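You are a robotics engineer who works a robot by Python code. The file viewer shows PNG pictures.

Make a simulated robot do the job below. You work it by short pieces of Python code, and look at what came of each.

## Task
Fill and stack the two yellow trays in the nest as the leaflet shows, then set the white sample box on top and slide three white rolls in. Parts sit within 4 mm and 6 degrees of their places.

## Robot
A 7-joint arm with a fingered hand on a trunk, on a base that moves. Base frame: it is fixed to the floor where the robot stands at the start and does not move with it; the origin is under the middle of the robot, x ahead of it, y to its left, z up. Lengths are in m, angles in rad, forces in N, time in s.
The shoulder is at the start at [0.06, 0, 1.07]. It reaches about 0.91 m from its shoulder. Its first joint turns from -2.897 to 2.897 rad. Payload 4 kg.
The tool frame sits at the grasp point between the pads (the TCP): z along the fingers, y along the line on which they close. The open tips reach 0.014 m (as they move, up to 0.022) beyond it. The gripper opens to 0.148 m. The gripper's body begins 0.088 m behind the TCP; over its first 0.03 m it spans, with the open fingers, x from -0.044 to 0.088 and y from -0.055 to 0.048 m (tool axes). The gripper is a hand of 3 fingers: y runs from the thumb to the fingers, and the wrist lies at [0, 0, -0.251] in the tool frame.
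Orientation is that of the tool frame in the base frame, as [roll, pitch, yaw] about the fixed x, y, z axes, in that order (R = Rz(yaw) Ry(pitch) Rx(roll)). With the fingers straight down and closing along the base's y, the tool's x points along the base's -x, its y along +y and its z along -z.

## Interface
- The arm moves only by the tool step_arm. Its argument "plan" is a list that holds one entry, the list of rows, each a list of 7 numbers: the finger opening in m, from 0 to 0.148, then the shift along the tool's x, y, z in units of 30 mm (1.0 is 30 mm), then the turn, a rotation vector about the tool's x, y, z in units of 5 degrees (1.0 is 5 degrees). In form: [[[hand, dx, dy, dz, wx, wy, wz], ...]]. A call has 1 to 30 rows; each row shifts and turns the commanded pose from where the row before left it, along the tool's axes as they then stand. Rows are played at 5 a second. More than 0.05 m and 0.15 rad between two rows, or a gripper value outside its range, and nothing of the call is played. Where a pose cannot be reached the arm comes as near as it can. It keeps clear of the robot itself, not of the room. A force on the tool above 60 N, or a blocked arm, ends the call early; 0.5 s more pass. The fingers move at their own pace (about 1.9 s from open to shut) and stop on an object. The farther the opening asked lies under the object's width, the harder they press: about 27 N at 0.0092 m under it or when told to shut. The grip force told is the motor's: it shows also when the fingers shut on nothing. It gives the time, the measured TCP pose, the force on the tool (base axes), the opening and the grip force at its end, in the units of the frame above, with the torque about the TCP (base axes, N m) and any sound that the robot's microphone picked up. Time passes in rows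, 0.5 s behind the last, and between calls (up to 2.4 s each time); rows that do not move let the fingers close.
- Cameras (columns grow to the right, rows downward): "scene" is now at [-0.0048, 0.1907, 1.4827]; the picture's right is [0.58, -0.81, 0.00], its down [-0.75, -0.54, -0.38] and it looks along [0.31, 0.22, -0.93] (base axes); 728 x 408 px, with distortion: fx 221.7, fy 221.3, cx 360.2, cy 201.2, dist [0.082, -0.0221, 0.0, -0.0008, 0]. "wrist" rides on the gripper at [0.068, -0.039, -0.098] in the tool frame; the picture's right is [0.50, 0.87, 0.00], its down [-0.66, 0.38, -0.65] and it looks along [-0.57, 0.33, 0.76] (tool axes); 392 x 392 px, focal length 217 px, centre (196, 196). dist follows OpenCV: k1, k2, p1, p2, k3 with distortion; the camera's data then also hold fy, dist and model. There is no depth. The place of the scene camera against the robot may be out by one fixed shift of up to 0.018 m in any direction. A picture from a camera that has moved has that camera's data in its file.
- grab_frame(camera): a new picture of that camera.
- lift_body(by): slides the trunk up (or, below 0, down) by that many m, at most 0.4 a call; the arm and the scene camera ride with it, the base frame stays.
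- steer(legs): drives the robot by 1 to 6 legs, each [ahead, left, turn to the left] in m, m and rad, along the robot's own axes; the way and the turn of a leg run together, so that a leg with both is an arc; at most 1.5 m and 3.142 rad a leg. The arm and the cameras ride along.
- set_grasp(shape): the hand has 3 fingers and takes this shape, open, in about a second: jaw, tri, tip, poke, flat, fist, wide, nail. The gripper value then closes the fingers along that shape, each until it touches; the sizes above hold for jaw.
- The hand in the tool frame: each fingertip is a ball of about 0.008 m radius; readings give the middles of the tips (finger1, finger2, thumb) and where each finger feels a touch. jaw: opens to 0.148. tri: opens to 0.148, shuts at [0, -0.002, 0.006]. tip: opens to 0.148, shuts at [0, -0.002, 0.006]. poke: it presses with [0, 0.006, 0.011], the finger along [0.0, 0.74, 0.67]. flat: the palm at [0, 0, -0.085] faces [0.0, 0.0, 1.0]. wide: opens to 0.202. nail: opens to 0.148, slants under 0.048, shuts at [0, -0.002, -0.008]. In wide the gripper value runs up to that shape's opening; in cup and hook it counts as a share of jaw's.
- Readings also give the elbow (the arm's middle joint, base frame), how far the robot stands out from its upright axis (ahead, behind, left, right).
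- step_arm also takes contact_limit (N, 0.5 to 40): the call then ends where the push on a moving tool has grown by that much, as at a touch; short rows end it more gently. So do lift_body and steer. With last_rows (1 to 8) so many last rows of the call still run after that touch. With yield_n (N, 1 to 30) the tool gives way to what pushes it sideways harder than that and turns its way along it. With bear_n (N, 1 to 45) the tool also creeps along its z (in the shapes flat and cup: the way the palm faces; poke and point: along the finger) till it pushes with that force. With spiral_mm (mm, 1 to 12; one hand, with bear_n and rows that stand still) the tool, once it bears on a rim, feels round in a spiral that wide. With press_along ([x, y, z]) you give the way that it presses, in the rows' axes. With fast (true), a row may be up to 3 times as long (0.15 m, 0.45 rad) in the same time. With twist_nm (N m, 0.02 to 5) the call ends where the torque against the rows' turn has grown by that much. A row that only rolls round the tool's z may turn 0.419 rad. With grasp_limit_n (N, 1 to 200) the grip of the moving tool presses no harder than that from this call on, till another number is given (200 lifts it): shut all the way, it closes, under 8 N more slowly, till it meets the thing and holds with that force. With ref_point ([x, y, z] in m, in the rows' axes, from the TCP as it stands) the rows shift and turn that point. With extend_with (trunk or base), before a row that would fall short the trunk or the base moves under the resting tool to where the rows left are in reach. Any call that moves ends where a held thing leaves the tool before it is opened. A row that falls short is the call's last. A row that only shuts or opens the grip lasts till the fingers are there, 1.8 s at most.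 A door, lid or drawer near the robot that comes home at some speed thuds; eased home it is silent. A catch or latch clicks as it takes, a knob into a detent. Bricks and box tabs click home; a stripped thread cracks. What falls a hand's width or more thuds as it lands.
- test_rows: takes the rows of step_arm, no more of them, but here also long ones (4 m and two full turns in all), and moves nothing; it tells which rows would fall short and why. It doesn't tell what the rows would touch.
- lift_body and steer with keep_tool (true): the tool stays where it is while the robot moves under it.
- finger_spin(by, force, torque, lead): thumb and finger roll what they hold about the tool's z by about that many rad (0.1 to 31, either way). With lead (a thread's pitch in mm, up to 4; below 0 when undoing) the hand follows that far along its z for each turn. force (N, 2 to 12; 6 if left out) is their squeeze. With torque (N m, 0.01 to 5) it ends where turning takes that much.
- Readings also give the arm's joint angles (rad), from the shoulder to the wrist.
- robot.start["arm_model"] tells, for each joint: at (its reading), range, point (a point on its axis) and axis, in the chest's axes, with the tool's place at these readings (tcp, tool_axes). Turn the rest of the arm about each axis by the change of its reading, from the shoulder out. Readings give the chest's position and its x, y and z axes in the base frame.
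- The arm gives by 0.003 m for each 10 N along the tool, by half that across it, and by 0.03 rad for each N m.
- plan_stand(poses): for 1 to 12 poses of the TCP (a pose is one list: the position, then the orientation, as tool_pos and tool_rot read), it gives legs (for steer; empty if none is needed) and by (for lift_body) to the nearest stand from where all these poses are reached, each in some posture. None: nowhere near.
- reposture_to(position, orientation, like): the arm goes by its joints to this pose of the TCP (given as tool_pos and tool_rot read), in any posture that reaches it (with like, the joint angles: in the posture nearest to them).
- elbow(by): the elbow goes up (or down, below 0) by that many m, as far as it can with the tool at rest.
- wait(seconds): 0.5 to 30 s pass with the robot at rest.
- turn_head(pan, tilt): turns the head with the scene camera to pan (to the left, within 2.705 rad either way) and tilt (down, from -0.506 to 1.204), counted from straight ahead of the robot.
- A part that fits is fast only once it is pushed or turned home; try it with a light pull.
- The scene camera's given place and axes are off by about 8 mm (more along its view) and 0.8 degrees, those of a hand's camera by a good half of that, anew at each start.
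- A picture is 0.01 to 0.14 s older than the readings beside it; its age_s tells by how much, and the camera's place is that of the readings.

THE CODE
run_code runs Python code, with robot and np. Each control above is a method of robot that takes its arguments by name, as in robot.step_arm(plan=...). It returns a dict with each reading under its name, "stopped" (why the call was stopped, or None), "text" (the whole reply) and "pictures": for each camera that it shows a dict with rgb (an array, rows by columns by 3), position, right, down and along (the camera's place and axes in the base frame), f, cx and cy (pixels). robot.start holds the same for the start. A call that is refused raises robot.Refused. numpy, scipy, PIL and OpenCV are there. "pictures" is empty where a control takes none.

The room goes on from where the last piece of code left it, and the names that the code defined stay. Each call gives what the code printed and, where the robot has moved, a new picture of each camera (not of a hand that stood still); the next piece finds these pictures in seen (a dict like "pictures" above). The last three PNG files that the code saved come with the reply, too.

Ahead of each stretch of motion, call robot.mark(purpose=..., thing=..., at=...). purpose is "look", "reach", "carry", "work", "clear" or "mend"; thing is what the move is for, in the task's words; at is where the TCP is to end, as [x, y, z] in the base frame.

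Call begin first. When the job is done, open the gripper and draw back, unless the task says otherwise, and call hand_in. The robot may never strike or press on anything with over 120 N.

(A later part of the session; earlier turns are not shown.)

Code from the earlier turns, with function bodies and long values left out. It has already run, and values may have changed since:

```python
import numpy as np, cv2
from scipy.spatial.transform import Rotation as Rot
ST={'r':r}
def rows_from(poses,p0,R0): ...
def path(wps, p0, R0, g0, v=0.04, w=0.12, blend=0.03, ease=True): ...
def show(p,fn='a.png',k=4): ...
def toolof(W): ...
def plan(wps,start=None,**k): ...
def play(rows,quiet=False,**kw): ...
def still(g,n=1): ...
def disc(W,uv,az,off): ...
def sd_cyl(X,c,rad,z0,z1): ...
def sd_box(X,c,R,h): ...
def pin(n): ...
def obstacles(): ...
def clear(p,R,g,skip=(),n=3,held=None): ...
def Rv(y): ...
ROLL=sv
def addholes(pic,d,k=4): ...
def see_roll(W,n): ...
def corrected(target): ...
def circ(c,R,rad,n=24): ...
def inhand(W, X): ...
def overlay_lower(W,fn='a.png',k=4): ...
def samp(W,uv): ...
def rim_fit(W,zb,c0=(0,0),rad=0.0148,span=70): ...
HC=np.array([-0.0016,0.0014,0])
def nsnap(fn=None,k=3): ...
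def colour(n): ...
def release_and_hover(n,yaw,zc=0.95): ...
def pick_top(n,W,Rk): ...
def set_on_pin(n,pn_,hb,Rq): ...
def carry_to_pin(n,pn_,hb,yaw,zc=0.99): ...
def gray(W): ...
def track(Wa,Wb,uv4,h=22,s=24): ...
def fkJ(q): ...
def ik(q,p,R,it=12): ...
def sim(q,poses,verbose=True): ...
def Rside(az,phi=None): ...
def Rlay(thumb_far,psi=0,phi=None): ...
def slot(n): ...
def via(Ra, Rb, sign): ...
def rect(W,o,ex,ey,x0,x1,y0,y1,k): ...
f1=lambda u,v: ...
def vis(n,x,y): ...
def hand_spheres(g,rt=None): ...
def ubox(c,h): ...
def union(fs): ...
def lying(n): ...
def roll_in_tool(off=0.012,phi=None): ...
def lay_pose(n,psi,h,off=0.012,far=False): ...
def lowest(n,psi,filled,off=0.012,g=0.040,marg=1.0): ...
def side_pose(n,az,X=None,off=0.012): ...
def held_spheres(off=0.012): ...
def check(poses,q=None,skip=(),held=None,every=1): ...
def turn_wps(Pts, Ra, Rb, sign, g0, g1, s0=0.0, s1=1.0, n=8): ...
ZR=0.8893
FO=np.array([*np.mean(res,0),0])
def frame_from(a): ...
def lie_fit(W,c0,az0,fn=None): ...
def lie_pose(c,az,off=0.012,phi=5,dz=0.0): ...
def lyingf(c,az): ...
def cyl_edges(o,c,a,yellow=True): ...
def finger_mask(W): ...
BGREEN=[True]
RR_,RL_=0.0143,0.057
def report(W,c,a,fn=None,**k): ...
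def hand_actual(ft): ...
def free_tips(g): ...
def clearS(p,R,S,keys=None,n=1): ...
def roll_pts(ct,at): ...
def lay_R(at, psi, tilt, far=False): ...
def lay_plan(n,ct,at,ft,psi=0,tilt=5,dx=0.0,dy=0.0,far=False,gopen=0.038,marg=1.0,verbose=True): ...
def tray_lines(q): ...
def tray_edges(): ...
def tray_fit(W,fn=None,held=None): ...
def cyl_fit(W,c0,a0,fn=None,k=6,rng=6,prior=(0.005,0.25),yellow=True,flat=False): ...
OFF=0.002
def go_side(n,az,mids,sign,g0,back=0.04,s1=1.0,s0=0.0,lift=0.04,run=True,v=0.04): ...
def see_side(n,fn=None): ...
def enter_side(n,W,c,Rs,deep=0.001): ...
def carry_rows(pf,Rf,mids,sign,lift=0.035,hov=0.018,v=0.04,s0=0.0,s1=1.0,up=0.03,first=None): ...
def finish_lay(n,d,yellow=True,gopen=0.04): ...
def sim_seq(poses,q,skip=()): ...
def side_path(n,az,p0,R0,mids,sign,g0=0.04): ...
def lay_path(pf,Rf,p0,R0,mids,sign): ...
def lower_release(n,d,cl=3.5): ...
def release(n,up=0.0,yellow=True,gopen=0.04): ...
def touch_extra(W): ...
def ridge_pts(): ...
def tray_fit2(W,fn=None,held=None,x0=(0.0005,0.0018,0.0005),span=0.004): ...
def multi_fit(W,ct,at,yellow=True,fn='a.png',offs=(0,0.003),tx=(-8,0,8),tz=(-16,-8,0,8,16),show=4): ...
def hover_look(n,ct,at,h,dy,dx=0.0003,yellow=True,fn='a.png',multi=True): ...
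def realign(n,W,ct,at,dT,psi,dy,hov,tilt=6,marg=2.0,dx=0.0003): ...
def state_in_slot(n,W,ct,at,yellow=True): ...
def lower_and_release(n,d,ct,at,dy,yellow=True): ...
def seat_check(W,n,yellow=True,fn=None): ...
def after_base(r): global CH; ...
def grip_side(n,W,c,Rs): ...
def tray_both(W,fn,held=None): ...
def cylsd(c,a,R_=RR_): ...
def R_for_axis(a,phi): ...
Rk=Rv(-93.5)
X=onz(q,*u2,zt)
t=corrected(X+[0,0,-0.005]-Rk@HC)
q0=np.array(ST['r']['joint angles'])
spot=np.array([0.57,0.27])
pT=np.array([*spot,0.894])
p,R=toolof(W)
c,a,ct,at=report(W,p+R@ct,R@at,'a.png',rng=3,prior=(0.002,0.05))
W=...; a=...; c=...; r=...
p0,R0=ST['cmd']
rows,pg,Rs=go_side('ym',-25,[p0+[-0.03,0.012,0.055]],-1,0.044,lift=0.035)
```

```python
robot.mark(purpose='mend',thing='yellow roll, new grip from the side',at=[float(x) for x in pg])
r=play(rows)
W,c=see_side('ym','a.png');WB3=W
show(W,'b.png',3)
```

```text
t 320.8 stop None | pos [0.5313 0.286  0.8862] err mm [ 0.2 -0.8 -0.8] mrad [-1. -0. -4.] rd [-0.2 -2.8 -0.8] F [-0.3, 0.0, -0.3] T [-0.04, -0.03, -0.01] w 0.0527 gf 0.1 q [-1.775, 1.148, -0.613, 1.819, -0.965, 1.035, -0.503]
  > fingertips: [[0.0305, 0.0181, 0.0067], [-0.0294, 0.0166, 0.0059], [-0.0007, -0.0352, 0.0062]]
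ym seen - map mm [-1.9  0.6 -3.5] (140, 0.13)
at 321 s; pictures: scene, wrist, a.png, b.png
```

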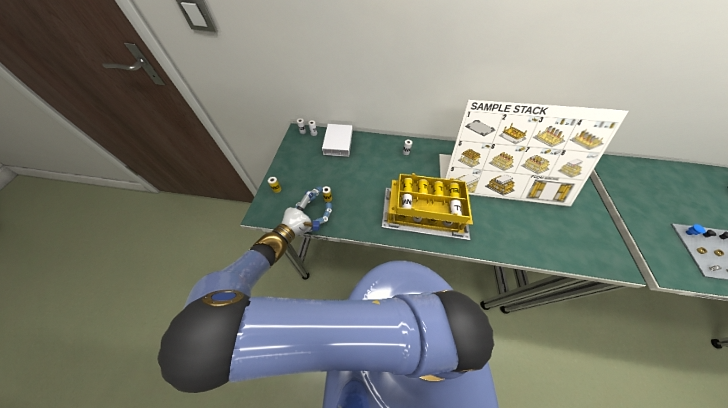

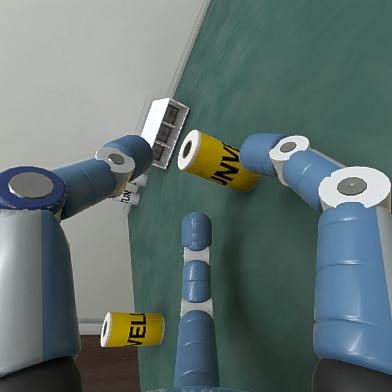

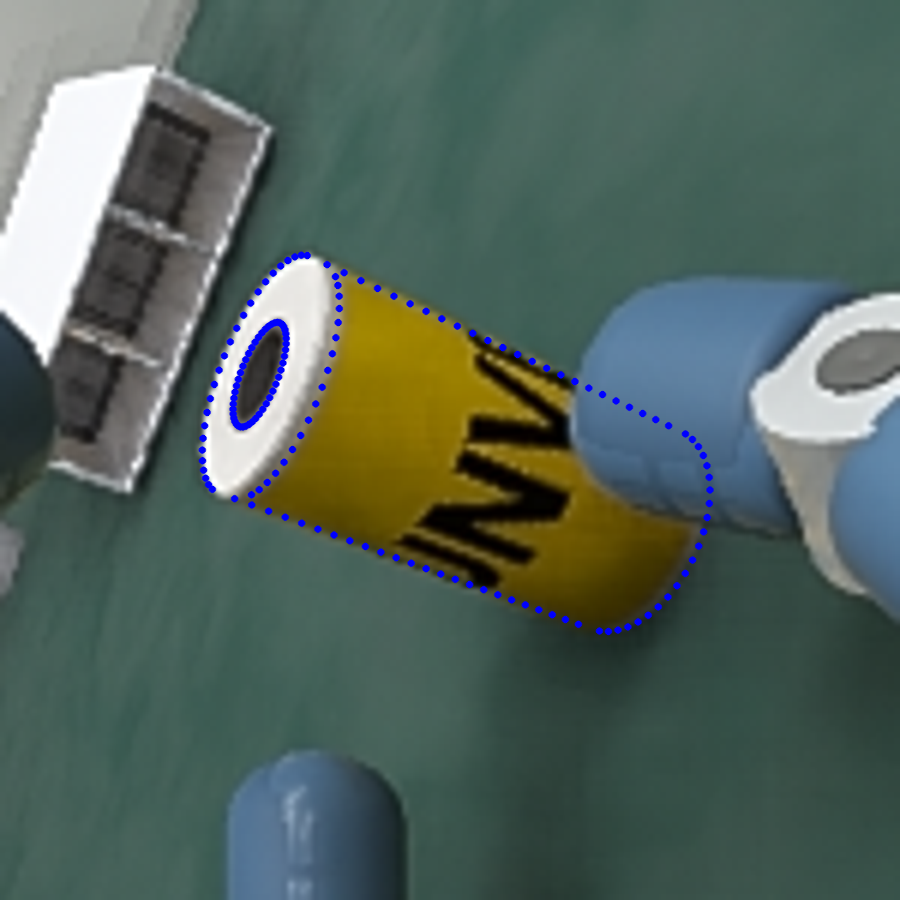

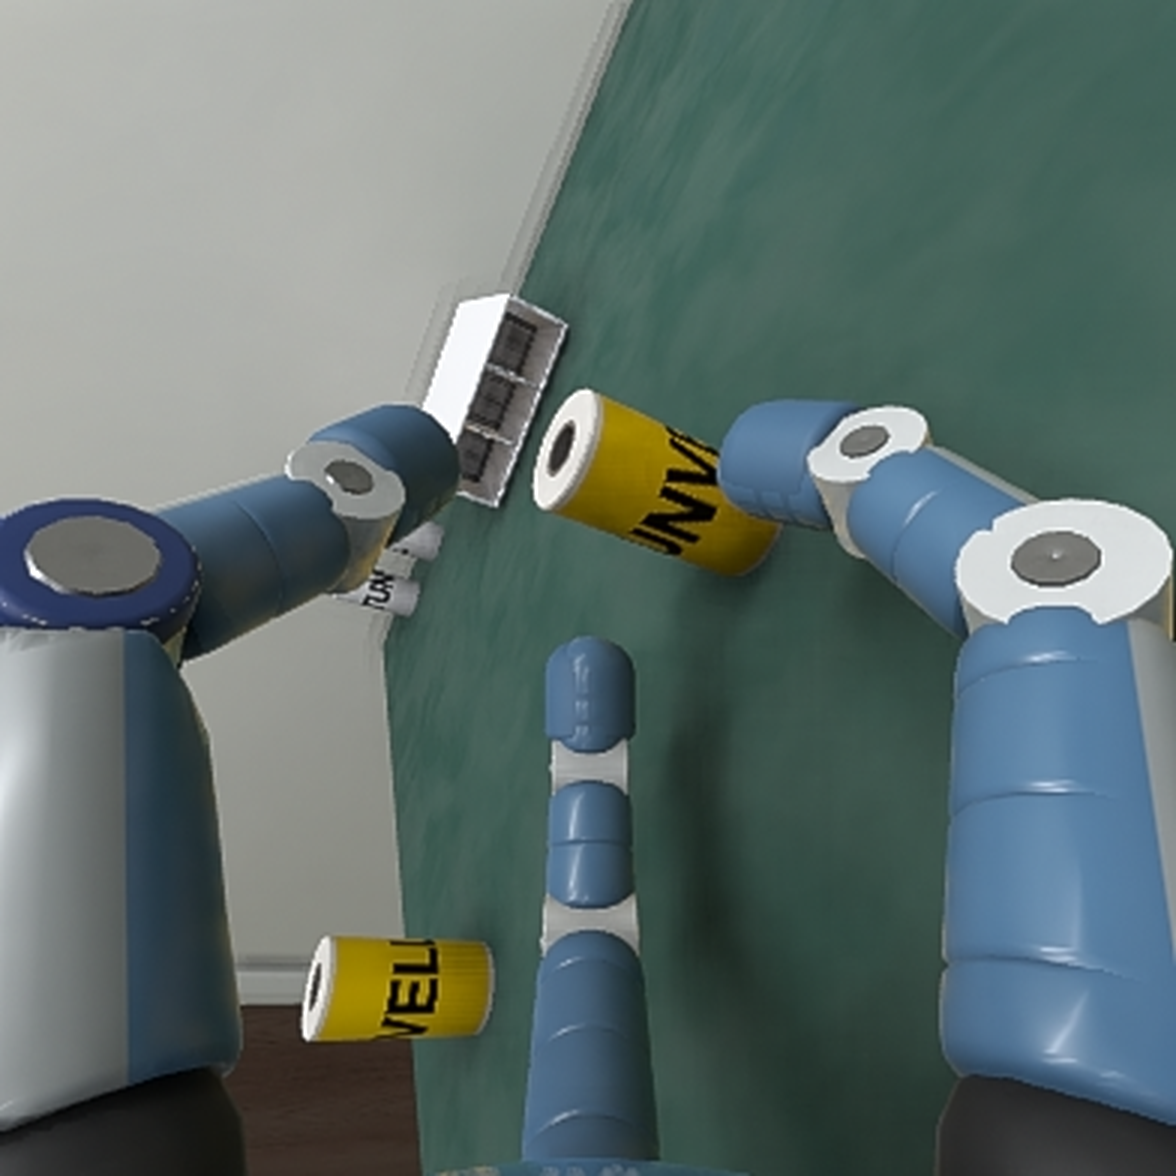

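```python
GC=0.013
def grip_side(n,W,c,Rs):
    c,a,qq=cyl_fit(W,c,[0,0,1.],None,prior=(0.003,0.002),yellow=n[0]=='y',rng=3);ROLL[n]=c[:2].copy()
    W,c,a,e=enter_side(n,W,c,Rs,deep=0.0012);print('e mm',(e*1000).round(1))
    if abs(e[0])<0.003 and -0.0028<e[2]<0.0:
        r=play(still(GC,2),grasp_limit_n=14)
        W=nsnap();T=W['r'].get('touch');ex=touch_extra(W) if (T and all(t is not None for t in T)) else None
        c,a,ct,at=report(W,c,a,'a.png',yellow=n[0]=='y',extra=ex)
        return True,W,ct,at
    return False,W,c,e
def carry_rows(pf,Rf,mids,sign,lift=0.035,hov=0.018,v=0.04,s0=0.0,s1=1.0,up=0.03,first=None,w=0.145):
    p0,R0=ST['cmd'];u0=p0+[0,0,lift] if first is None else np.array(first);g=ST['g']
    ph=pf+[0,0,hov]
    wps=[(u0,R0,g)]+turn_wps([u0]+list(mids)+[ph+[0,0,up]],R0,Rf,sign,g,g,s0=s0,s1=s1)+[(ph,Rf,g)]
    poses=path(wps,p0,R0,g,v=v,w=w)
    check([(p,R,0.028) for p,R,g in poses[1:]],held=roll_pts(ct,at))
    rows=rows_from(poses,p0,R0);print(len(rows),robot.test_rows(plan=[rows_from(poses[::2]+poses[-1:] if len(rows)>30 else poses,p0,R0)])['text'].split('\n')[0])
    return rows,ph
def lower_release(n,d,cl=3.5):
    p0,R0=ST['cmd'];g=ST['g']
    return play(plan([(p0+[d[0],d[1],d[2]*0.15],R0,g),(p0+d,R0,g)],v=0.005,ease=False,blend=0.001),contact_limit=cl)
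def realign(n,W,ct,at,dT,psi,dy,hov,tilt=6,marg=2.0,dx=0.0003):
    p,R=toolof(W)
    pf,Rf,h=lay_plan(n,ct,at,W['r']['fingertips'],psi,tilt=tilt,dx=dx,dy=dy,marg=marg)
    t=ST['cmd'][0]+(pf+dT-p);Rcmd=Rf@R.T@ST['cmd'][1]
    print('shift',((pf+dT-p)*1000).round(1),'turn',np.degrees(Rot.from_matrix(Rf@R.T).as_rotvec()).round(1))
    r=play(plan([(t+[0,0,hov],Rcmd,ST['g'])],v=0.008,w=0.08,ease=False))
    return h
ok,W,ct,at=grip_side('ym',W,c,Rs);WB4=W
```

```text
t 322.2 stop None | pos [0.5659 0.2703 0.8736] err mm [ 0.4 -0.6 -0.3] mrad [ 2. -3. -3.] rd [-2.2 -1.5 -0.5] F [0.3, -0.1, -1.0] T [0.01, 0.01, 0.0] w 0.0514 gf 0.1 q [-1.714, 1.196, -0.639, 1.813, -1.014, 0.963, -0.466]
  > fingertips: [[0.0294, 0.017, 0.0057], [-0.0292, 0.0172, 0.0061], [0.0002, -0.0342, 0.0056]]
roll [0.569  0.2702 0.8588] [-0.0012 -0.0004  1.    ] (158, 0.25) | tool c [-1.2 14.2  5.1] a [-0.002 -0.988 -0.156] axis at pinch [-0.1 11.5  4.8] off 1.8
e mm [-0.1  0.  -0.7]
t 323.7 stop None | pos [0.5665 0.2694 0.8768] err mm [ 0.9 -1.6  2.9] mrad [-1. -4. -4.] rd [-0.7 -1.  -3.4] F [0.6, 0.8, 4.7] T [-0.02, 0.0, 0.01] w 0.0298 gf 14.0 q [-1.714, 1.194, -0.639, 1.813, -1.014, 0.963, -0.466]
  > mean force: [0.37, 0.12, 1.47]
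  > fingertips: [[0.0189, 0.0073, 0.0046], [-0.0201, 0.0077, 0.0051], [-0.001, -0.0187, 0.0036]]
  > touch: [[0.0148, 0.0069, 0.005], [-0.0141, 0.0081, 0.0053], [-0.0002, -0.0141, 0.0046]]
roll [0.5683 0.2701 0.8606] [-0.0192 -0.0112  0.9998] (72, 0.12) | tool c [-1.4 15.8  3.9] a [ 0.018 -0.986 -0.165] axis at pinch [-0.3 11.5  3.3] off 3.5
at 324 s; pictures: scene, wrist, a.png
```

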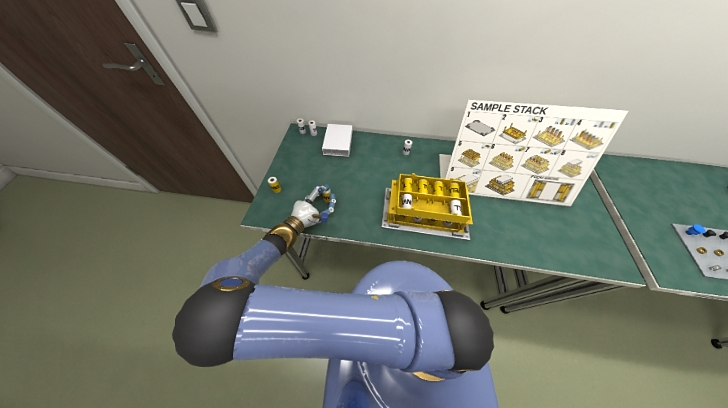

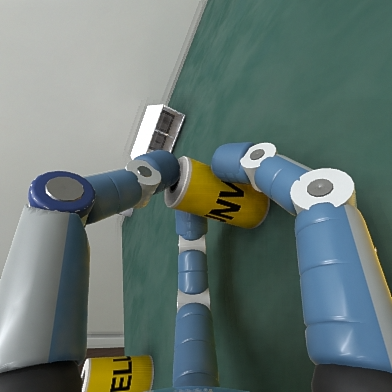

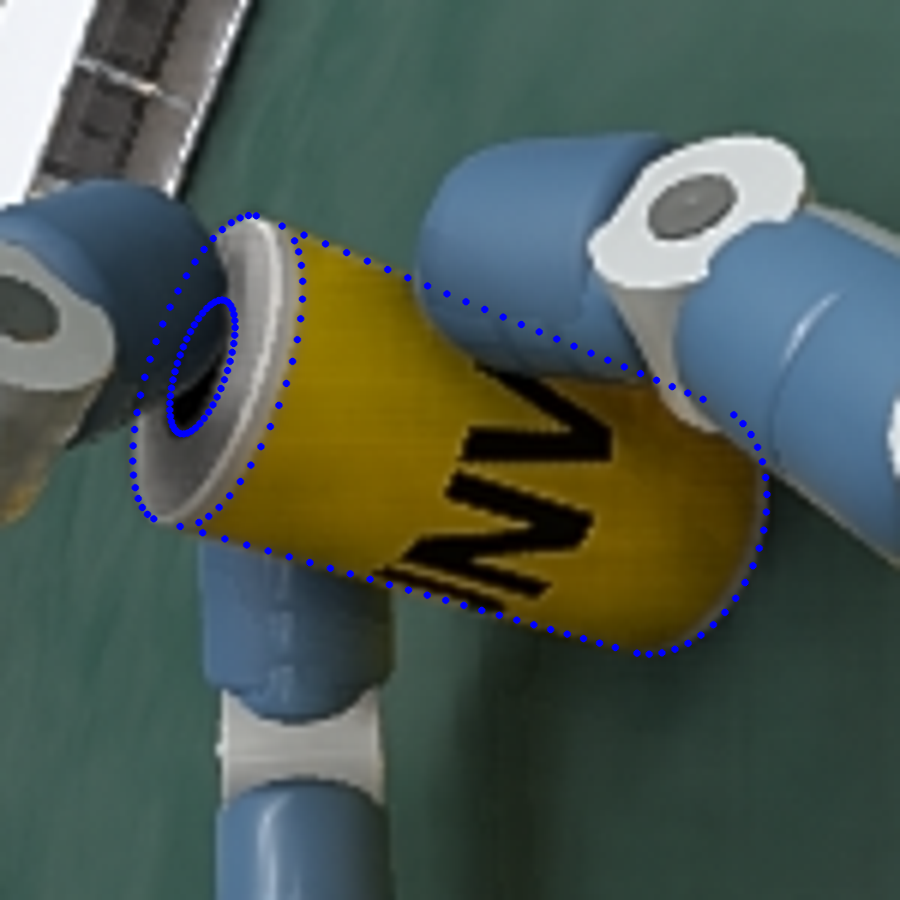

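```python
ROLL.pop('ym',None)
CT1=np.array([-0.001,0.0185,0.0048]);AT1=np.array([0.0,-0.99,-0.14]);AT1/=np.linalg.norm(AT1)
FT1=[[0.0187,0.008,0.0047],[-0.0184,0.008,0.0046],[0.0,-0.0155,0.0035]]
ct,at=CT1.copy(),AT1.copy()
pf,Rf,h=lay_plan('F2',ct,at,FT1,0,tilt=5,dx=0.0003,marg=2.0)
rows,ph=carry_rows(pf+[0,0.0015,0],Rf,[(0.56,0.22,0.99),(0.53,0.08,1.03)],1,hov=0.013,v=0.04,s1=0.92,first=ST['cmd'][0]+[0,0,0.035])
robot.mark(purpose='mend',thing='yellow roll to the upper tray, front row',at=[float(x) for x in pf])
r=play(rows)
W,ct2,at2,dT,d=hover_look('F2',ct,at,h,0.0)
```

```text
F2 psi 0 tilt 5 drop 32.5 (2.3, 'uwalls') roll gaps [(2.0, 'uwalls'), (3.9, 'udiv'), (8.7, 'LB2')]
hand mm [(35.5, 'table'), (64.3, 'table'), (96.5, 'table'), (120.5, 'table'), (125.2, 'uends'), (100.0, 'uends'), (82.8, 'uends'), (71.8, 'uends'), (61.5, 'ulugs'), (49.8, 'ulugs'), (50.0, 'ulugs'), (44.3, 'uwalls'), (12.7, 'uwalls')] min (12.7, 'uwalls', 24) | arm (0.096, 'table') ik 0.0 q [-1.52 -0.53 -1.44  2.29 -0.66  0.98  0.54] margin 0.23
26 every row is in reach
t 329.4 stop None | pos [ 0.4942 -0.0892  0.9713] err mm [0.9 0.5 0.9] mrad [-4. -3. -1.] rd [-1.2 -3.3 -3. ] F [-0.3, 1.3, -0.1] T [0.01, 0.05, 0.01] w 0.0287 gf 14.1 q [-1.546, -0.618, -1.422, 2.297, -0.75, 1.028, 0.627]
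  > fingertips: [[0.0189, 0.0073, 0.0046], [-0.0194, 0.0079, 0.0053], [-0.0003, -0.013, 0.0009]]
  > touch: [[0.0139, 0.007, 0.0048], [-0.0147, 0.0077, 0.005], [0.0005, -0.0088, 0.0028]]
(60, 0.15) [-2.  21.1  4.6] [ 0.02  -0.993 -0.116]
(59, 0.14) [-2.2 21.   5.6] [ 0.017 -0.989 -0.146]
roll [ 0.5155 -0.092   0.9679] [-0.9961  0.0621  0.0631] (59, 0.21) | tool c [-1.5 21.2  4.6] a [-0.001 -0.993 -0.119] axis at pinch [-0.4 11.5  3.5] off 8.9
tray (ridges) shift mm [1.7 2.5 1.2] n 130 score 0.48
move mm [ -1.9   1.1 -13.1] axis in tray [-0.998  0.001  0.063] tips [[0.0189, 0.0073, 0.0046], [-0.0194, 0.0079, 0.0053], [-0.0003, -0.013, 0.0009]]
at 329 s; pictures: scene, wrist, a.png, b.png
```

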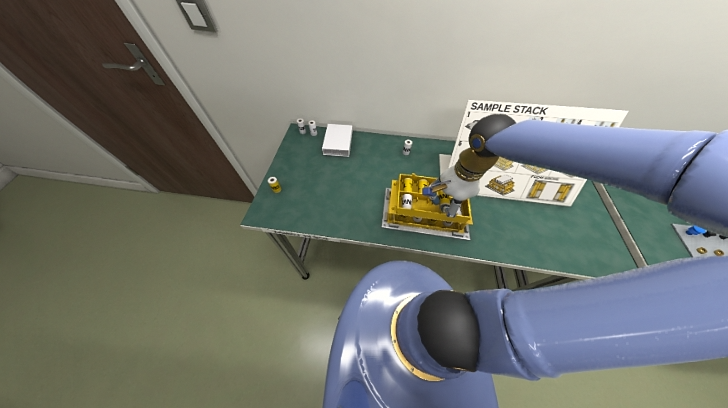

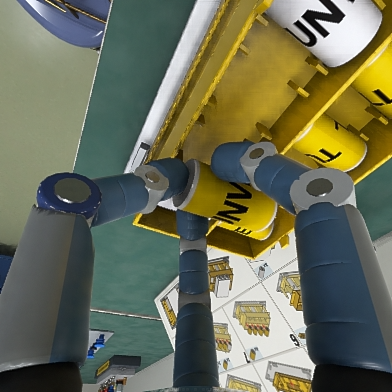

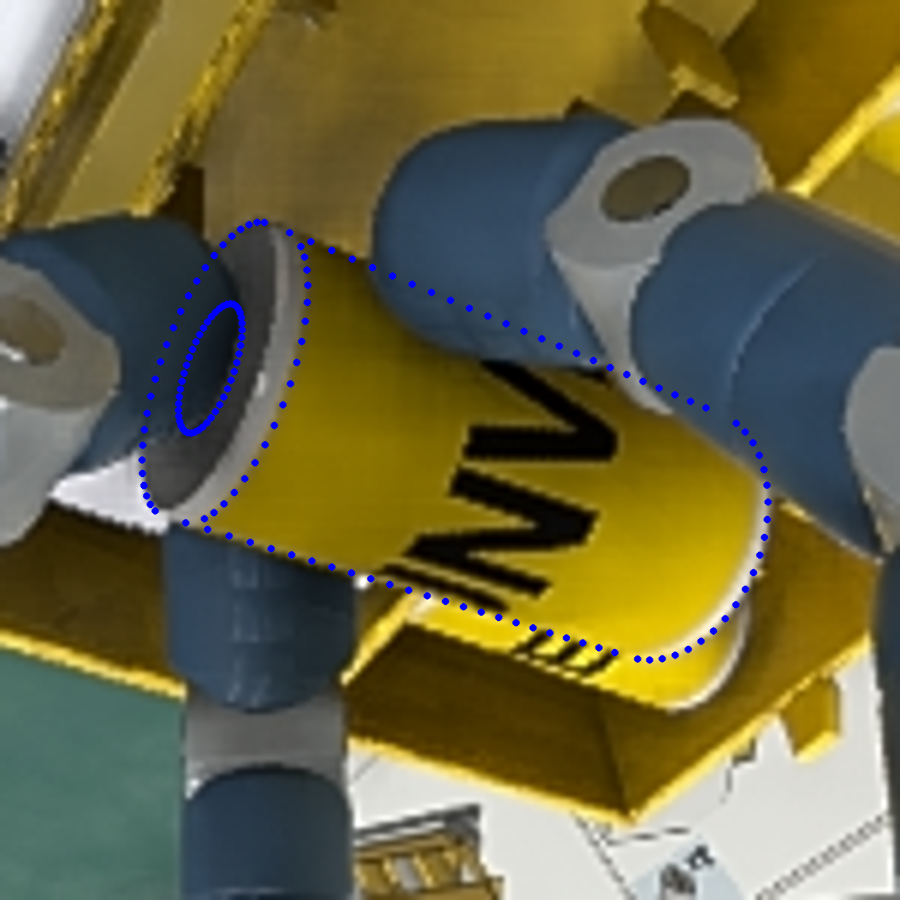

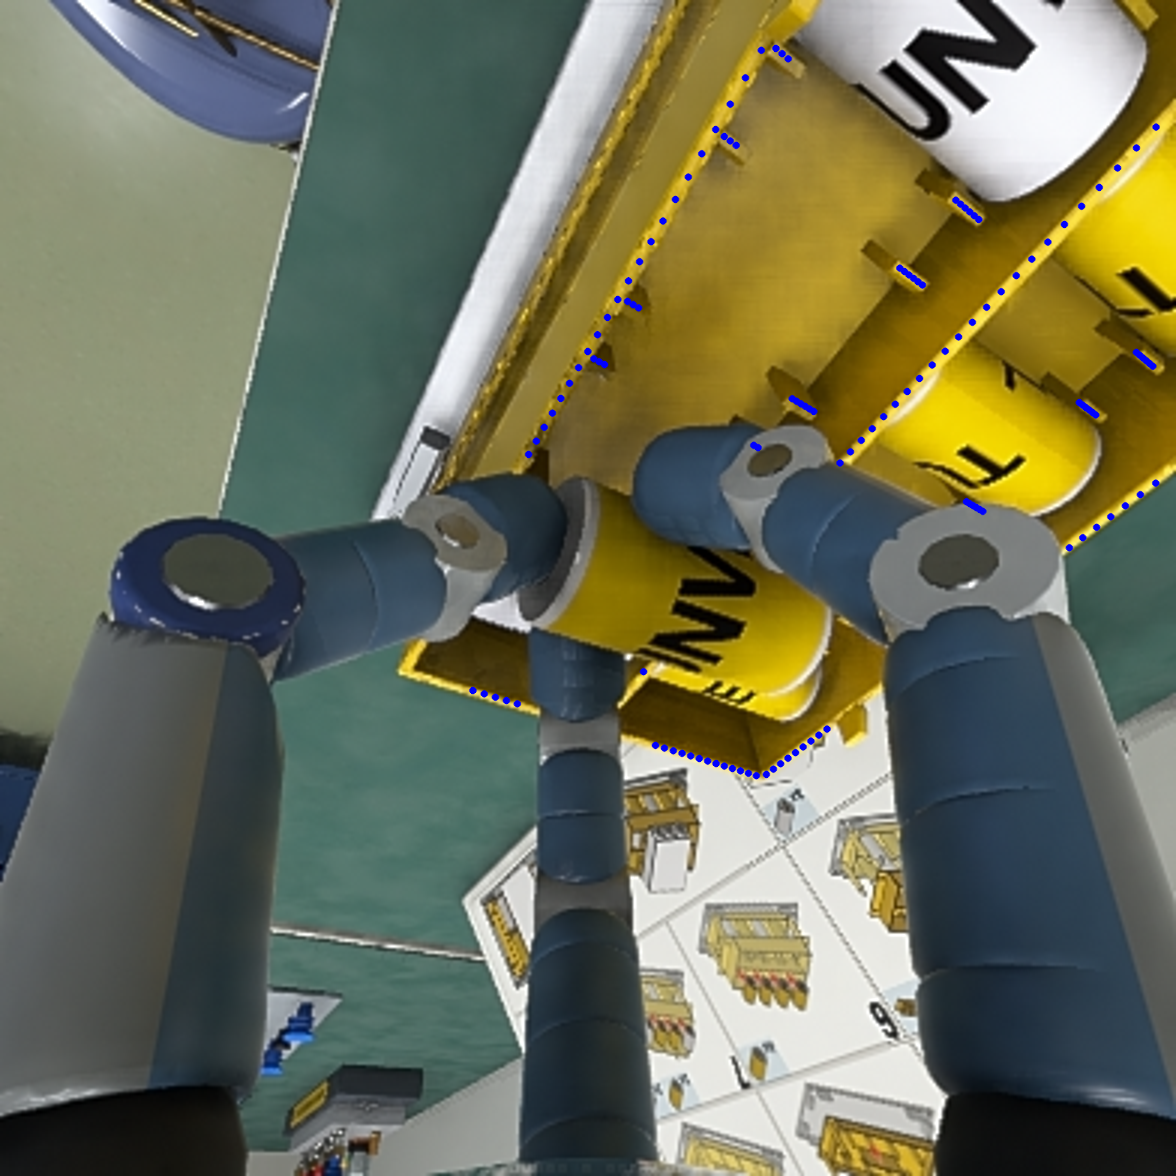

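```python
def lower_and_release(n,d,ct,at,dy,yellow=True):
    r=lower_release(n,d,3.0)
    W=nsnap();off,ax=state_in_slot(n,W,ct,at,yellow)
    if -0.0015<off[0]<0.0018+0.008*max(ax[2],0) and abs(off[1])<max(0.003,abs(dy)+0.0015) and off[2]<0.035 and abs(ax[1])<0.07 and ax[2]<0.24:
        return release(n,0.0015 if r['stopped'] else 0.0,yellow)
    print('NOT released');return W
W=lower_and_release('F2',d+[0,0,-0.0015],ct2,at2,0.0,True)
```

```text
t 330.7 stop None | pos [ 0.4922 -0.0894  0.9553] err mm [ 0.8 -0.8 -0.5] mrad [-3. -4. -1.] rd [-0.9 -3.   0.5] F [-0.7, 1.0, 0.6] T [-0.01, 0.04, 0.0] w 0.0283 gf 13.8 q [-1.573, -0.613, -1.471, 2.327, -0.777, 0.979, 0.642]
  > fingertips: [[0.0189, 0.0073, 0.0046], [-0.0194, 0.0079, 0.0053], [0.0003, -0.0133, 0.0024]]
  > touch: [[0.0145, 0.0074, 0.0059], [-0.0148, 0.0084, 0.0043], [0.0009, -0.0088, 0.0031]]
(59, 0.11) [-1.3 21.1  4.1] [-0.002 -0.995 -0.095]
roll [ 0.5133 -0.0921  0.9524] [-0.9975  0.0596  0.0378] (59, 0.12) | tool c [-1.3 21.1  4.1] a [-0.003 -0.996 -0.095] axis at pinch [-0.2 11.5  3.3] off 8.7
tray (ridges) shift mm [2.2 2.4 0.2] n 110 score 0.56
roll in slot frame mm [-0.4 -1.1 31.1] axis [-0.999 -0.002  0.038]
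[(1.9, 'uwalls'), (3.8, 'udiv'), (8.6, 'LB2')] [(1.7, 'uwalls'), (14.2, 'ulugs'), (17.3, 'LF3')]
t 332.2 stop None | pos [ 0.4923 -0.0893  0.955 ] err mm [ 0.9 -0.8 -0.8] mrad [-3. -4. -1.] rd [-0.9 -3.1  0.5] F [0.3, 0.3, -0.1] T [0.03, -0.02, 0.04] w 0.0398 gf 0.0 q [-1.574, -0.613, -1.473, 2.327, -0.777, 0.979, 0.642]
  > mean force: [0.03, 0.0, 0.05]
  > fingertips: [[0.0238, 0.013, 0.0057], [-0.0251, 0.0128, 0.006], [-0.0001, -0.0273, 0.0046]]
tray (ridges) shift mm [1.7 2.1 0.8] n 142 score 0.56
F2 off mm [ 0.1  0.5 -0.1] axis [-1.    -0.009  0.   ] (96, 0.31)
at 332 s; pictures: scene, wrist, a.png
```

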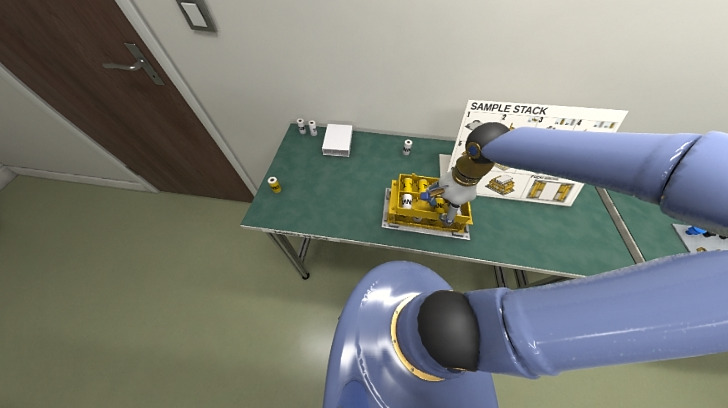

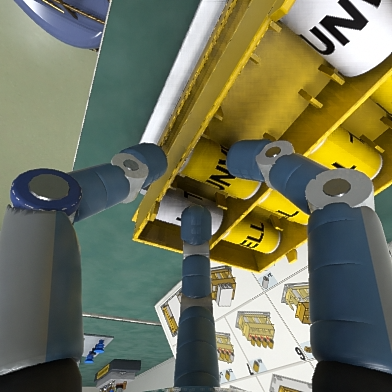

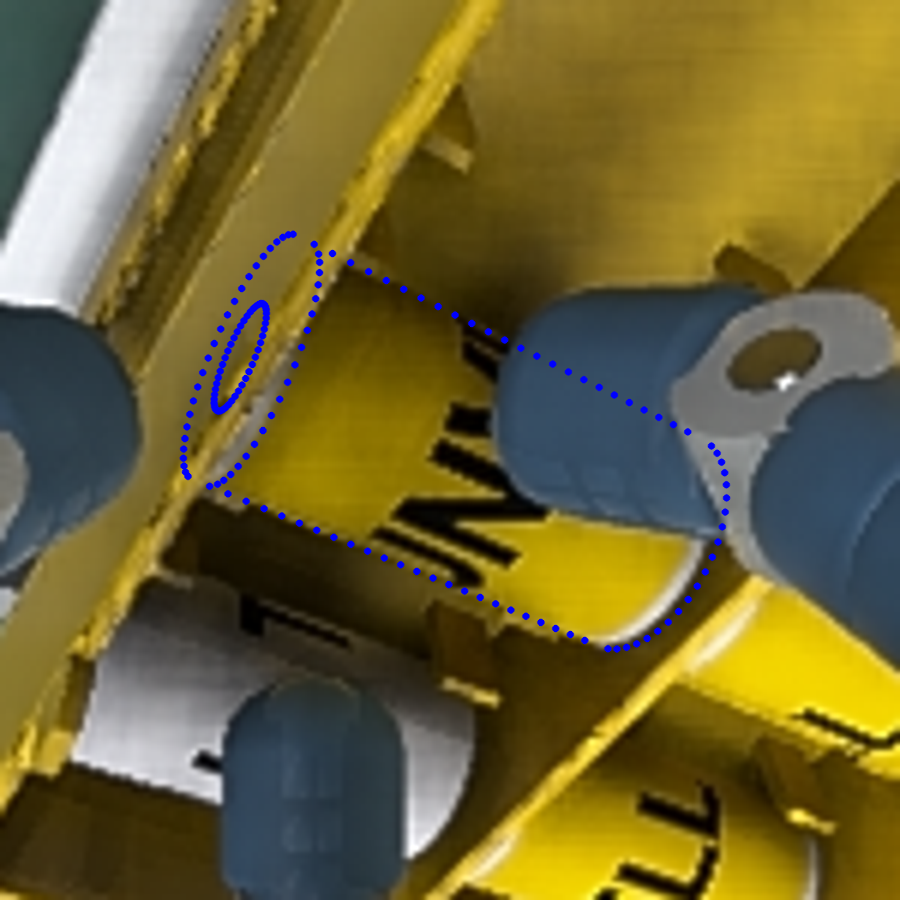

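```python
for az in (-10,-18):
    rows,pg,Rs=go_side('y5',az,[(0.53,0.10,1.03),(0.55,0.38,0.99)],-1,0.04,v=0.045,s0=0.1)
```

```text
hand mm [(22.3, 'uwalls'), (43.9, 'ulugs'), (58.1, 'uends'), (73.7, 'uends'), (95.4, 'uends'), (125.5, 'uends'), (149.2, 'table'), (138.3, 'table'), (128.8, 'table'), (119.5, 'y5'), (84.5, 'y5'), (47.3, 'y5'), (33.9, 'y5'), (22.8, 'table'), (17.6, 'y5'), (8.1, 'y5'), (6.3, 'y5')] min (6.3, 'y5', 32) | arm (0.063, 'table') ik 0.0 q [-1.66  1.36 -0.68  1.25 -0.96  0.98 -0.8 ] margin 0.28
27 every row is in reach
hand mm [(22.4, 'uwalls'), (43.4, 'ulugs'), (59.5, 'uends'), (78.6, 'uends'), (102.2, 'uends'), (135.6, 'uends'), (145.5, 'table'), (134.6, 'table'), (125.5, 'table'), (104.8, 'y5'), (63.5, 'y5'), (32.9, 'y5'), (32.2, 'y5'), (21.8, 'table'), (12.1, 'y5'), (6.5, 'y5')] min (6.3, 'y5', 31) | arm (0.058, 'table') ik 0.0 q [-1.59  1.44 -0.68  1.02 -0.79  1.16 -0.95] margin 0.28
26 would fall short: row 12, 13, 14, 15, 16, 17, 18, 19, 20, 21, 22, 23, 24, 25, 26 (row 12: joint 1 at its end (1 is at the shoulder); short by 0.01 m and 0.07 rad; another posture of the arm reaches the last pose; with extend_with the robot looks for a place from which the rows are in reach)
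at 332 s; pictures: scene, wrist
```

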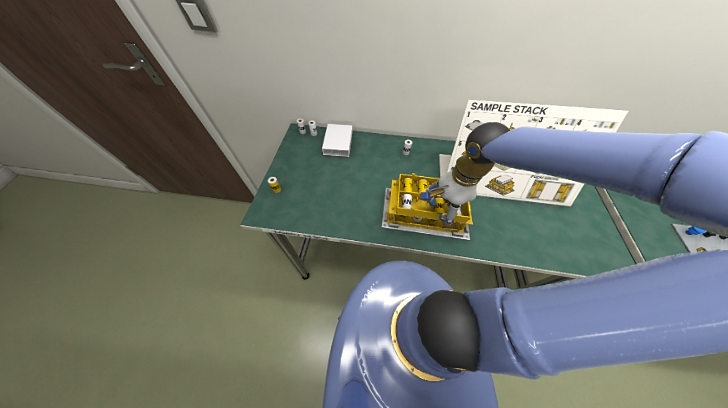

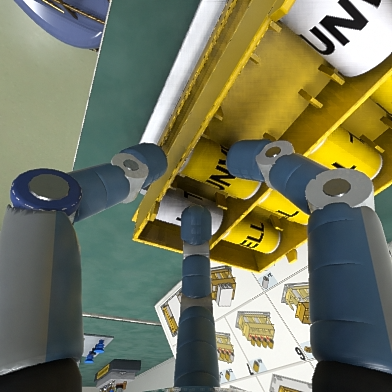

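```python
p0,R0=ST['cmd'];q0=np.array(ST['r']['joint angles'])
for mids in ([(0.53,0.10,1.03),(0.55,0.38,0.99)],[(0.60,0.08,1.02),(0.58,0.36,0.99)],[(0.64,0.06,1.01),(0.60,0.36,0.99)]):
  for s0 in (0.0,0.2,0.35):
    out=[]
    for az in (-8,-14,-20):
        pg,Rs=side_pose('y5',az,off=OFF);pa=pg-Rs[:,2]*0.04+[0,0,0.004];u0=p0+[0,0,0.04]
        wps=[(u0,R0,0.04)]+turn_wps([u0]+mids+[pa-Rs[:,2]*0.012+[0,0,0.022]],R0,Rs,-1,0.04,0.056,s0=s0)+[(pa,Rs,0.056)]
        poses=path(wps,p0,R0,0.04,v=0.045,w=0.14)
        tt=robot.test_rows(plan=[rows_from(poses[::2]+poses[-1:] if len(poses)>30 else poses,p0,R0)])['text']
        q=q0.copy();m1=0
        for p_,R_,g_ in poses: q,e,_=ik(q,p_,R_,6);m1=min(m1,q[0])
        out.append((len(poses),'ok' if 'every row' in tt else 'SHORT',round(m1,2)))
    print(mids[0],s0,out)
```

```text
(0.53, 0.1, 1.03) 0.0 [(27, 'ok', np.float64(-1.95)), (27, 'ok', np.float64(-1.97)), (26, 'ok', np.float64(-1.99))]
(0.53, 0.1, 1.03) 0.2 [(28, 'SHORT', np.float64(-2.86)), (28, 'SHORT', np.float64(-2.86)), (27, 'SHORT', np.float64(-2.86))]
(0.53, 0.1, 1.03) 0.35 [(32, 'SHORT', np.float64(-2.86)), (31, 'SHORT', np.float64(-2.86)), (30, 'SHORT', np.float64(-2.86))]
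(0.6, 0.08, 1.02) 0.0 [(27, 'SHORT', np.float64(-2.86)), (27, 'SHORT', np.float64(-2.86)), (26, 'SHORT', np.float64(-2.86))]
(0.6, 0.08, 1.02) 0.2 [(29, 'SHORT', np.float64(-2.86)), (28, 'SHORT', np.float64(-2.86)), (28, 'SHORT', np.float64(-2.86))]
(0.6, 0.08, 1.02) 0.35 [(32, 'SHORT', np.float64(-2.86)), (31, 'SHORT', np.float64(-2.86)), (31, 'SHORT', np.float64(-2.86))]
(0.64, 0.06, 1.01) 0.0 [(27, 'SHORT', np.float64(-2.86)), (27, 'SHORT', np.float64(-2.86)), (26, 'SHORT', np.float64(-2.86))]
(0.64, 0.06, 1.01) 0.2 [(29, 'SHORT', np.float64(-2.86)), (28, 'SHORT', np.float64(-2.86)), (28, 'SHORT', np.float64(-2.86))]
(0.64, 0.06, 1.01) 0.35 [(32, 'SHORT', np.float64(-2.86)), (31, 'SHORT', np.float64(-2.86)), (31, 'SHORT', np.float64(-2.86))]
at 332 s; pictures: scene, wrist
```

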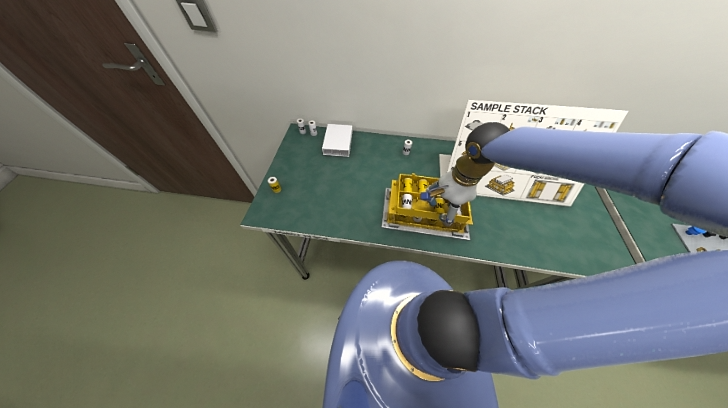

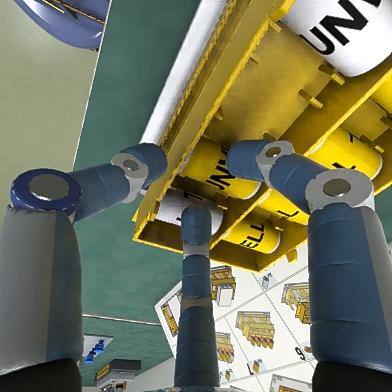

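```python
rows,pg,Rs=go_side('y5',-15,[(0.51,0.08,1.035),(0.535,0.38,0.99)],-1,0.04,v=0.045,s1=0.88,lift=0.045)
tt=robot.test_rows(plan=[rows])['text']
if 'every row' in tt:
    robot.mark(purpose='reach',thing='yellow roll',at=[float(x) for x in pg])
    r=play(rows)
    W,c=see_side('y5','a.png');WB5=W
```

```text
hand mm [(22.5, 'uwalls'), (49.3, 'uwalls'), (49.2, 'ulugs'), (57.2, 'ulugs'), (74.1, 'uends'), (89.5, 'uends'), (118.0, 'uends'), (147.5, 'table'), (138.1, 'table'), (129.7, 'table'), (123.3, 'y5'), (88.9, 'y5'), (45.7, 'y5'), (32.2, 'y5'), (21.8, 'table'), (12.1, 'y5'), (6.5, 'y5')] min (6.3, 'y5', 33) | arm (0.06, 'table') ik 0.0 q [-1.53  1.35 -0.49  1.12 -1.04  1.18 -0.83] margin 0.18
28 every row is in reach
t 338.3 stop None | pos [0.5507 0.4672 0.8877] err mm [ 0.4 -1.2  0.7] mrad [-1. -3.  3.] rd [-0.9 -1.  -1.6] F [-0.1, -0.8, 0.7] T [0.01, 0.01, 0.02] w 0.0536 gf 0.1 q [-1.618, 1.325, -0.504, 1.148, -0.998, 1.218, -0.836]
  > fingertips: [[0.0312, 0.0189, 0.006], [-0.0298, 0.0176, 0.0066], [0.0003, -0.0345, 0.006]]
y5 seen - map mm [-0.8  0.7 -1.6] (142, 0.15)
at 338 s; pictures: scene, wrist, a.png
```

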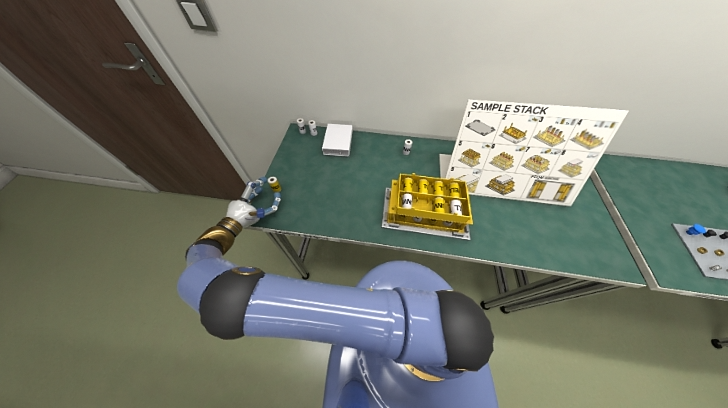

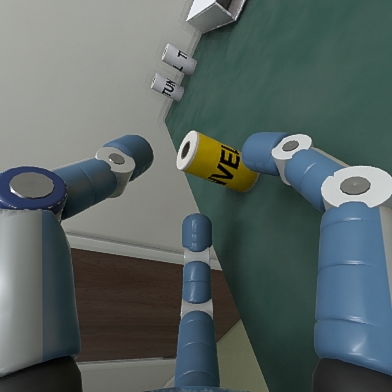

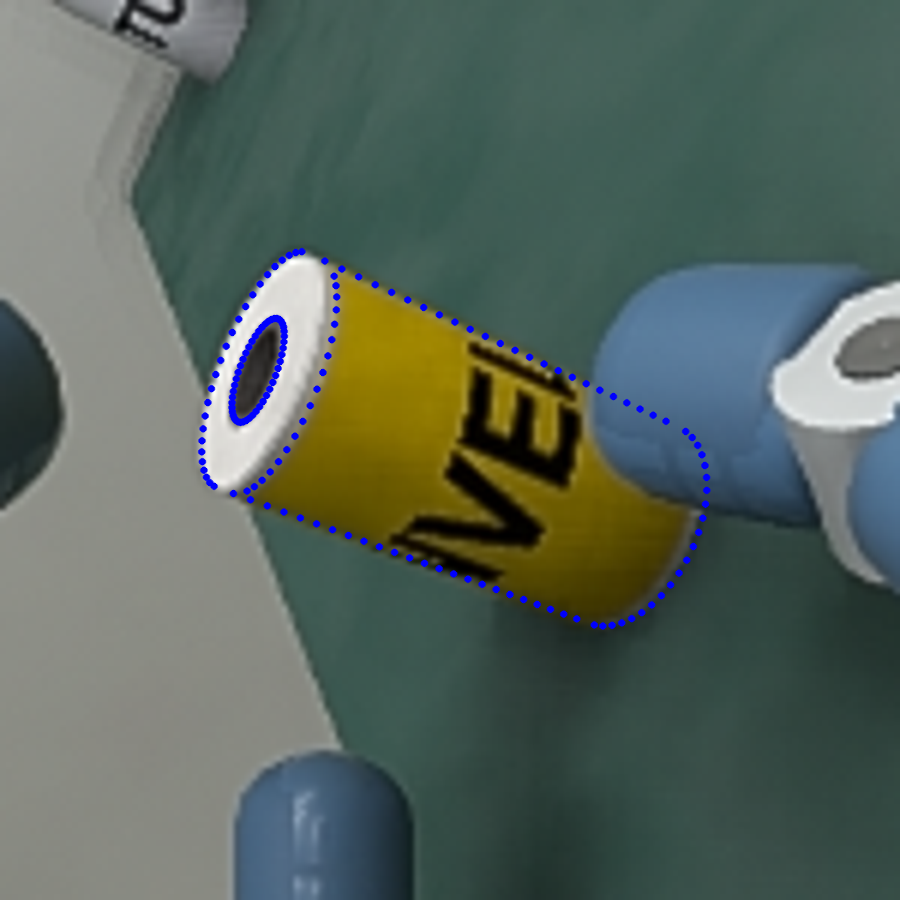

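```python
ok,W,ct,at=grip_side('y5',W,c,Rs)
if ok:
    ROLL.pop('y5',None)
    CT1=np.array([-0.001,0.020,0.005]);AT1=np.array([0.0,-0.99,-0.15]);AT1/=np.linalg.norm(AT1)
    FT1=[[0.0187,0.008,0.0047],[-0.0184,0.008,0.0046],[0.0,-0.014,0.0025]]
    ct,at=CT1.copy(),AT1.copy()
    pf,Rf,h=lay_plan('F1',ct,at,FT1,0,tilt=5,dx=0.0003,marg=2.0)
    rows,ph=carry_rows(pf+[0,0.0015,0],Rf,[(0.58,0.38,0.99),(0.55,0.14,1.03)],1,hov=0.013,v=0.045,s1=0.85,first=ST['cmd'][0]+[0,0,0.035])
```

```text
t 339.9 stop None | pos [0.5887 0.4596 0.8752] err mm [ 0.3 -0.3  0.9] mrad [-0. -4.  4.] rd [-0.9 -1.  -1.4] F [-0.6, 0.3, 0.1] T [0.02, 0.0, 0.0] w 0.0515 gf 0.0 q [-1.552, 1.367, -0.518, 1.112, -1.021, 1.164, -0.833]
  > fingertips: [[0.0303, 0.0166, 0.0056], [-0.0303, 0.017, 0.0057], [-0.0003, -0.0345, 0.0061]]
roll [0.5912 0.4594 0.86  ] [-0.001  -0.0005  1.    ] (140, 0.25) | tool c [-0.4 14.7  4.7] a [-0.    -0.988 -0.154] axis at pinch [ 0.7 11.5  4.4] off 2.4
e mm [ 0.7  0.  -1.1]
t 341.3 stop None | pos [0.5896 0.4574 0.8755] err mm [ 1.2 -2.5  1.2] mrad [-1. -7.  5.] rd [-0.3 -1.1 -0.3] F [3.4, 0.3, 6.0] T [-0.03, -0.06, 0.0] w 0.0289 gf 13.9 q [-1.55, 1.367, -0.522, 1.114, -1.025, 1.164, -0.831]
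  > mean force: [1.27, -0.19, 2.82]
  > fingertips: [[0.0194, 0.0067, 0.0055], [-0.0186, 0.0082, 0.0054], [-0.0001, -0.0179, 0.0042]]
  > touch: [[0.0144, 0.007, 0.0036], [-0.0139, 0.0079, 0.0038], [0.0001, -0.0136, 0.0047]]
roll [0.5886 0.4592 0.8581] [-0.0164 -0.0153  0.9997] (78, 0.27) | tool c [-1.5 17.4  1.2] a [ 0.018 -0.987 -0.162] axis at pinch [-0.3 11.5  0.4] off 5.1
F1 psi 0 tilt 5 drop 31.5 (2.0, 'uwalls') roll gaps [(2.0, 'uwalls'), (3.8, 'udiv'), (8.6, 'LB1')]
hand mm [(35.4, 'table'), (63.3, 'table'), (94.9, 'table'), (117.9, 'table'), (132.1, 'table'), (146.7, 'table'), (156.3, 'table'), (157.2, 'uends'), (127.4, 'uends'), (99.9, 'uends'), (74.0, 'uends'), (53.8, 'uends'), (39.4, 'ulugs'), (11.7, 'uwalls')] min (11.7, 'uwalls', 26) | arm (0.099, 'table') ik 0.0 q [-1.13 -0.03 -1.15  2.31 -0.04  0.78  0.07] margin 0.25
28 every row is in reach
at 341 s; pictures: scene, wrist, a.png
```

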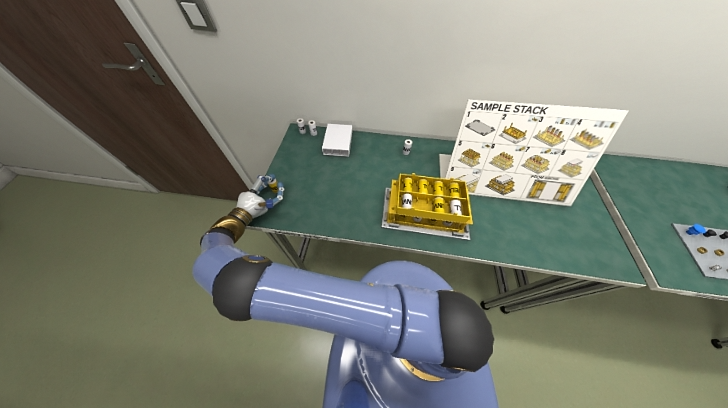

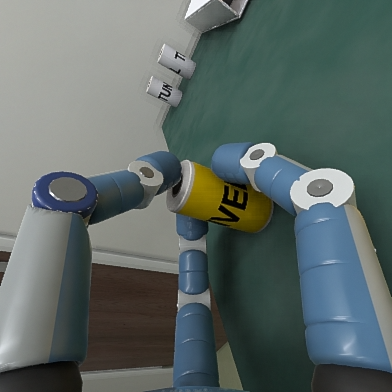

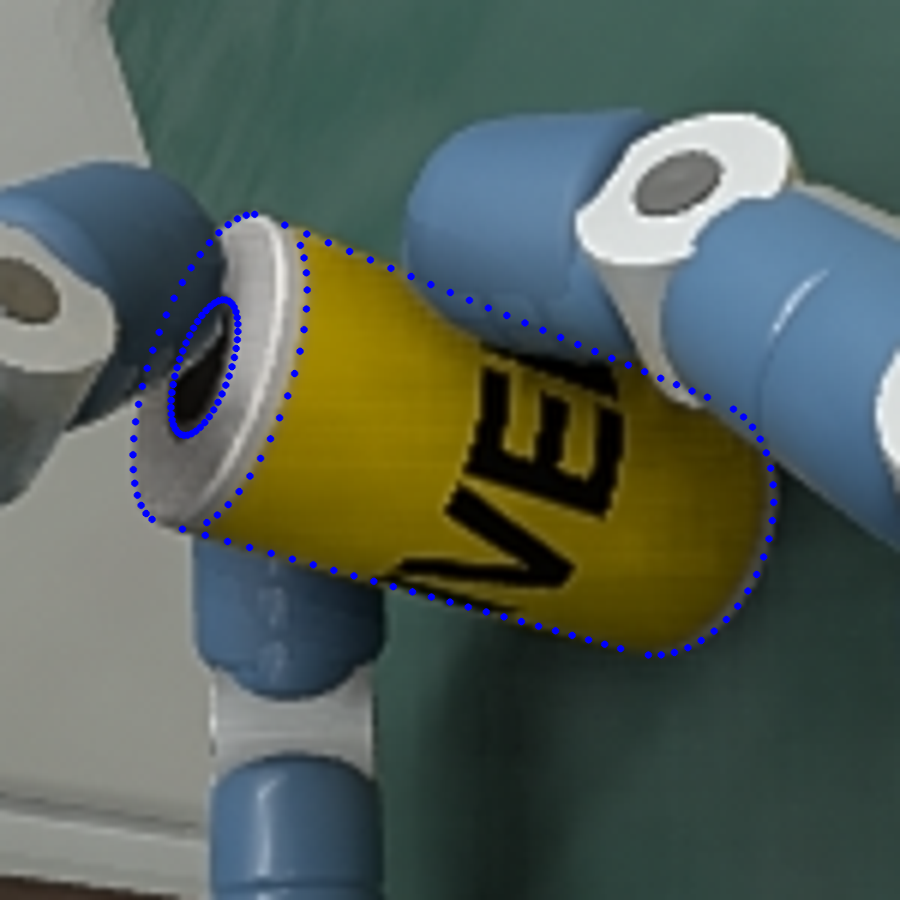

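```python
def regrip_side(n,c,zt=0.0053,off=0.002):
    r=play(still(0.046,2))
    W=nsnap();BGREEN[0]=True
    c,a,ct,at=report(W,c,[0,0,1.],None,prior=(0.003,0.002),yellow=n[0]=='y',rng=4)
    p,R=toolof(W);want=FO+np.array([0,0.0115,zt])-at*off
    dd=R@(ct-want);print('shift',(dd*1000).round(1))
    p0,R0=ST['cmd'];r=play(plan([(p0+dd,R0,0.046)],v=0.004,ease=False))
    W=nsnap();c,a,ct,at=report(W,c,[0,0,1.],None,prior=(0.002,0.002),yellow=n[0]=='y',rng=3)
    return W,c,a,ct,at
robot.mark(purpose='mend',thing='yellow roll, safer grip',at=[float(x) for x in ST['cmd'][0]])
W,c,a,ct,at=regrip_side('y5',c)
s_=(0.0115-(ct-FO)[1])/at[1];e=ct+at*s_-FO
if abs(e[0])<0.002 and 0.0046<e[2]<0.0059:
    r=play(still(GC,2),grasp_limit_n=14)
    W=nsnap();c,a,ct,at=report(W,c,a,'a.png',extra=touch_extra(W))
```

```text
t 343.7 stop None | pos [0.5909 0.4589 0.8774] err mm [ 2.6 -1.   3.1] mrad [ -1. -13.   5.] rd [-1.6 -1.7 -1.3] F [-1.0, 0.2, -0.3] T [0.01, 0.01, -0.01] w 0.0452 gf 0.1 q [-1.552, 1.365, -0.524, 1.114, -1.026, 1.164, -0.829]
  > mean force: [0.01, -0.1, 0.98]
  > fingertips: [[0.0271, 0.0146, 0.0064], [-0.0277, 0.0143, 0.006], [0.0001, -0.0309, 0.0058]]
roll [0.5884 0.4604 0.8593] [-0.001  -0.0006  1.    ] (136, 0.27) | tool c [-0.7 18.3 -0.2] a [-0.002 -0.99  -0.144] axis at pinch [ 0.3 11.5 -1.1] off 6.0
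shift [-6.2  1.3 -3.1]
t 344.6 stop None | pos [0.582  0.4603 0.8712] err mm [-0.2 -1.  -0. ] mrad [-3. -3.  5.] rd [-1.2 -1.6 -0.8] F [0.1, -0.5, 0.1] T [-0.01, 0.0, 0.03] w 0.0457 gf 0.1 q [-1.56, 1.368, -0.515, 1.117, -1.018, 1.173, -0.826]
  > fingertips: [[0.0271, 0.0146, 0.0064], [-0.0277, 0.0143, 0.006], [0.0001, -0.0309, 0.0058]]
roll [0.588  0.4611 0.8593] [-0.0007 -0.0005  1.    ] (130, 0.27) | tool c [-2.4 10.9  7.3] a [ 0.003 -0.988 -0.153] axis at pinch [-1.3 11.5  7.5] off -1.5
at 345 s; pictures: scene, wrist
```

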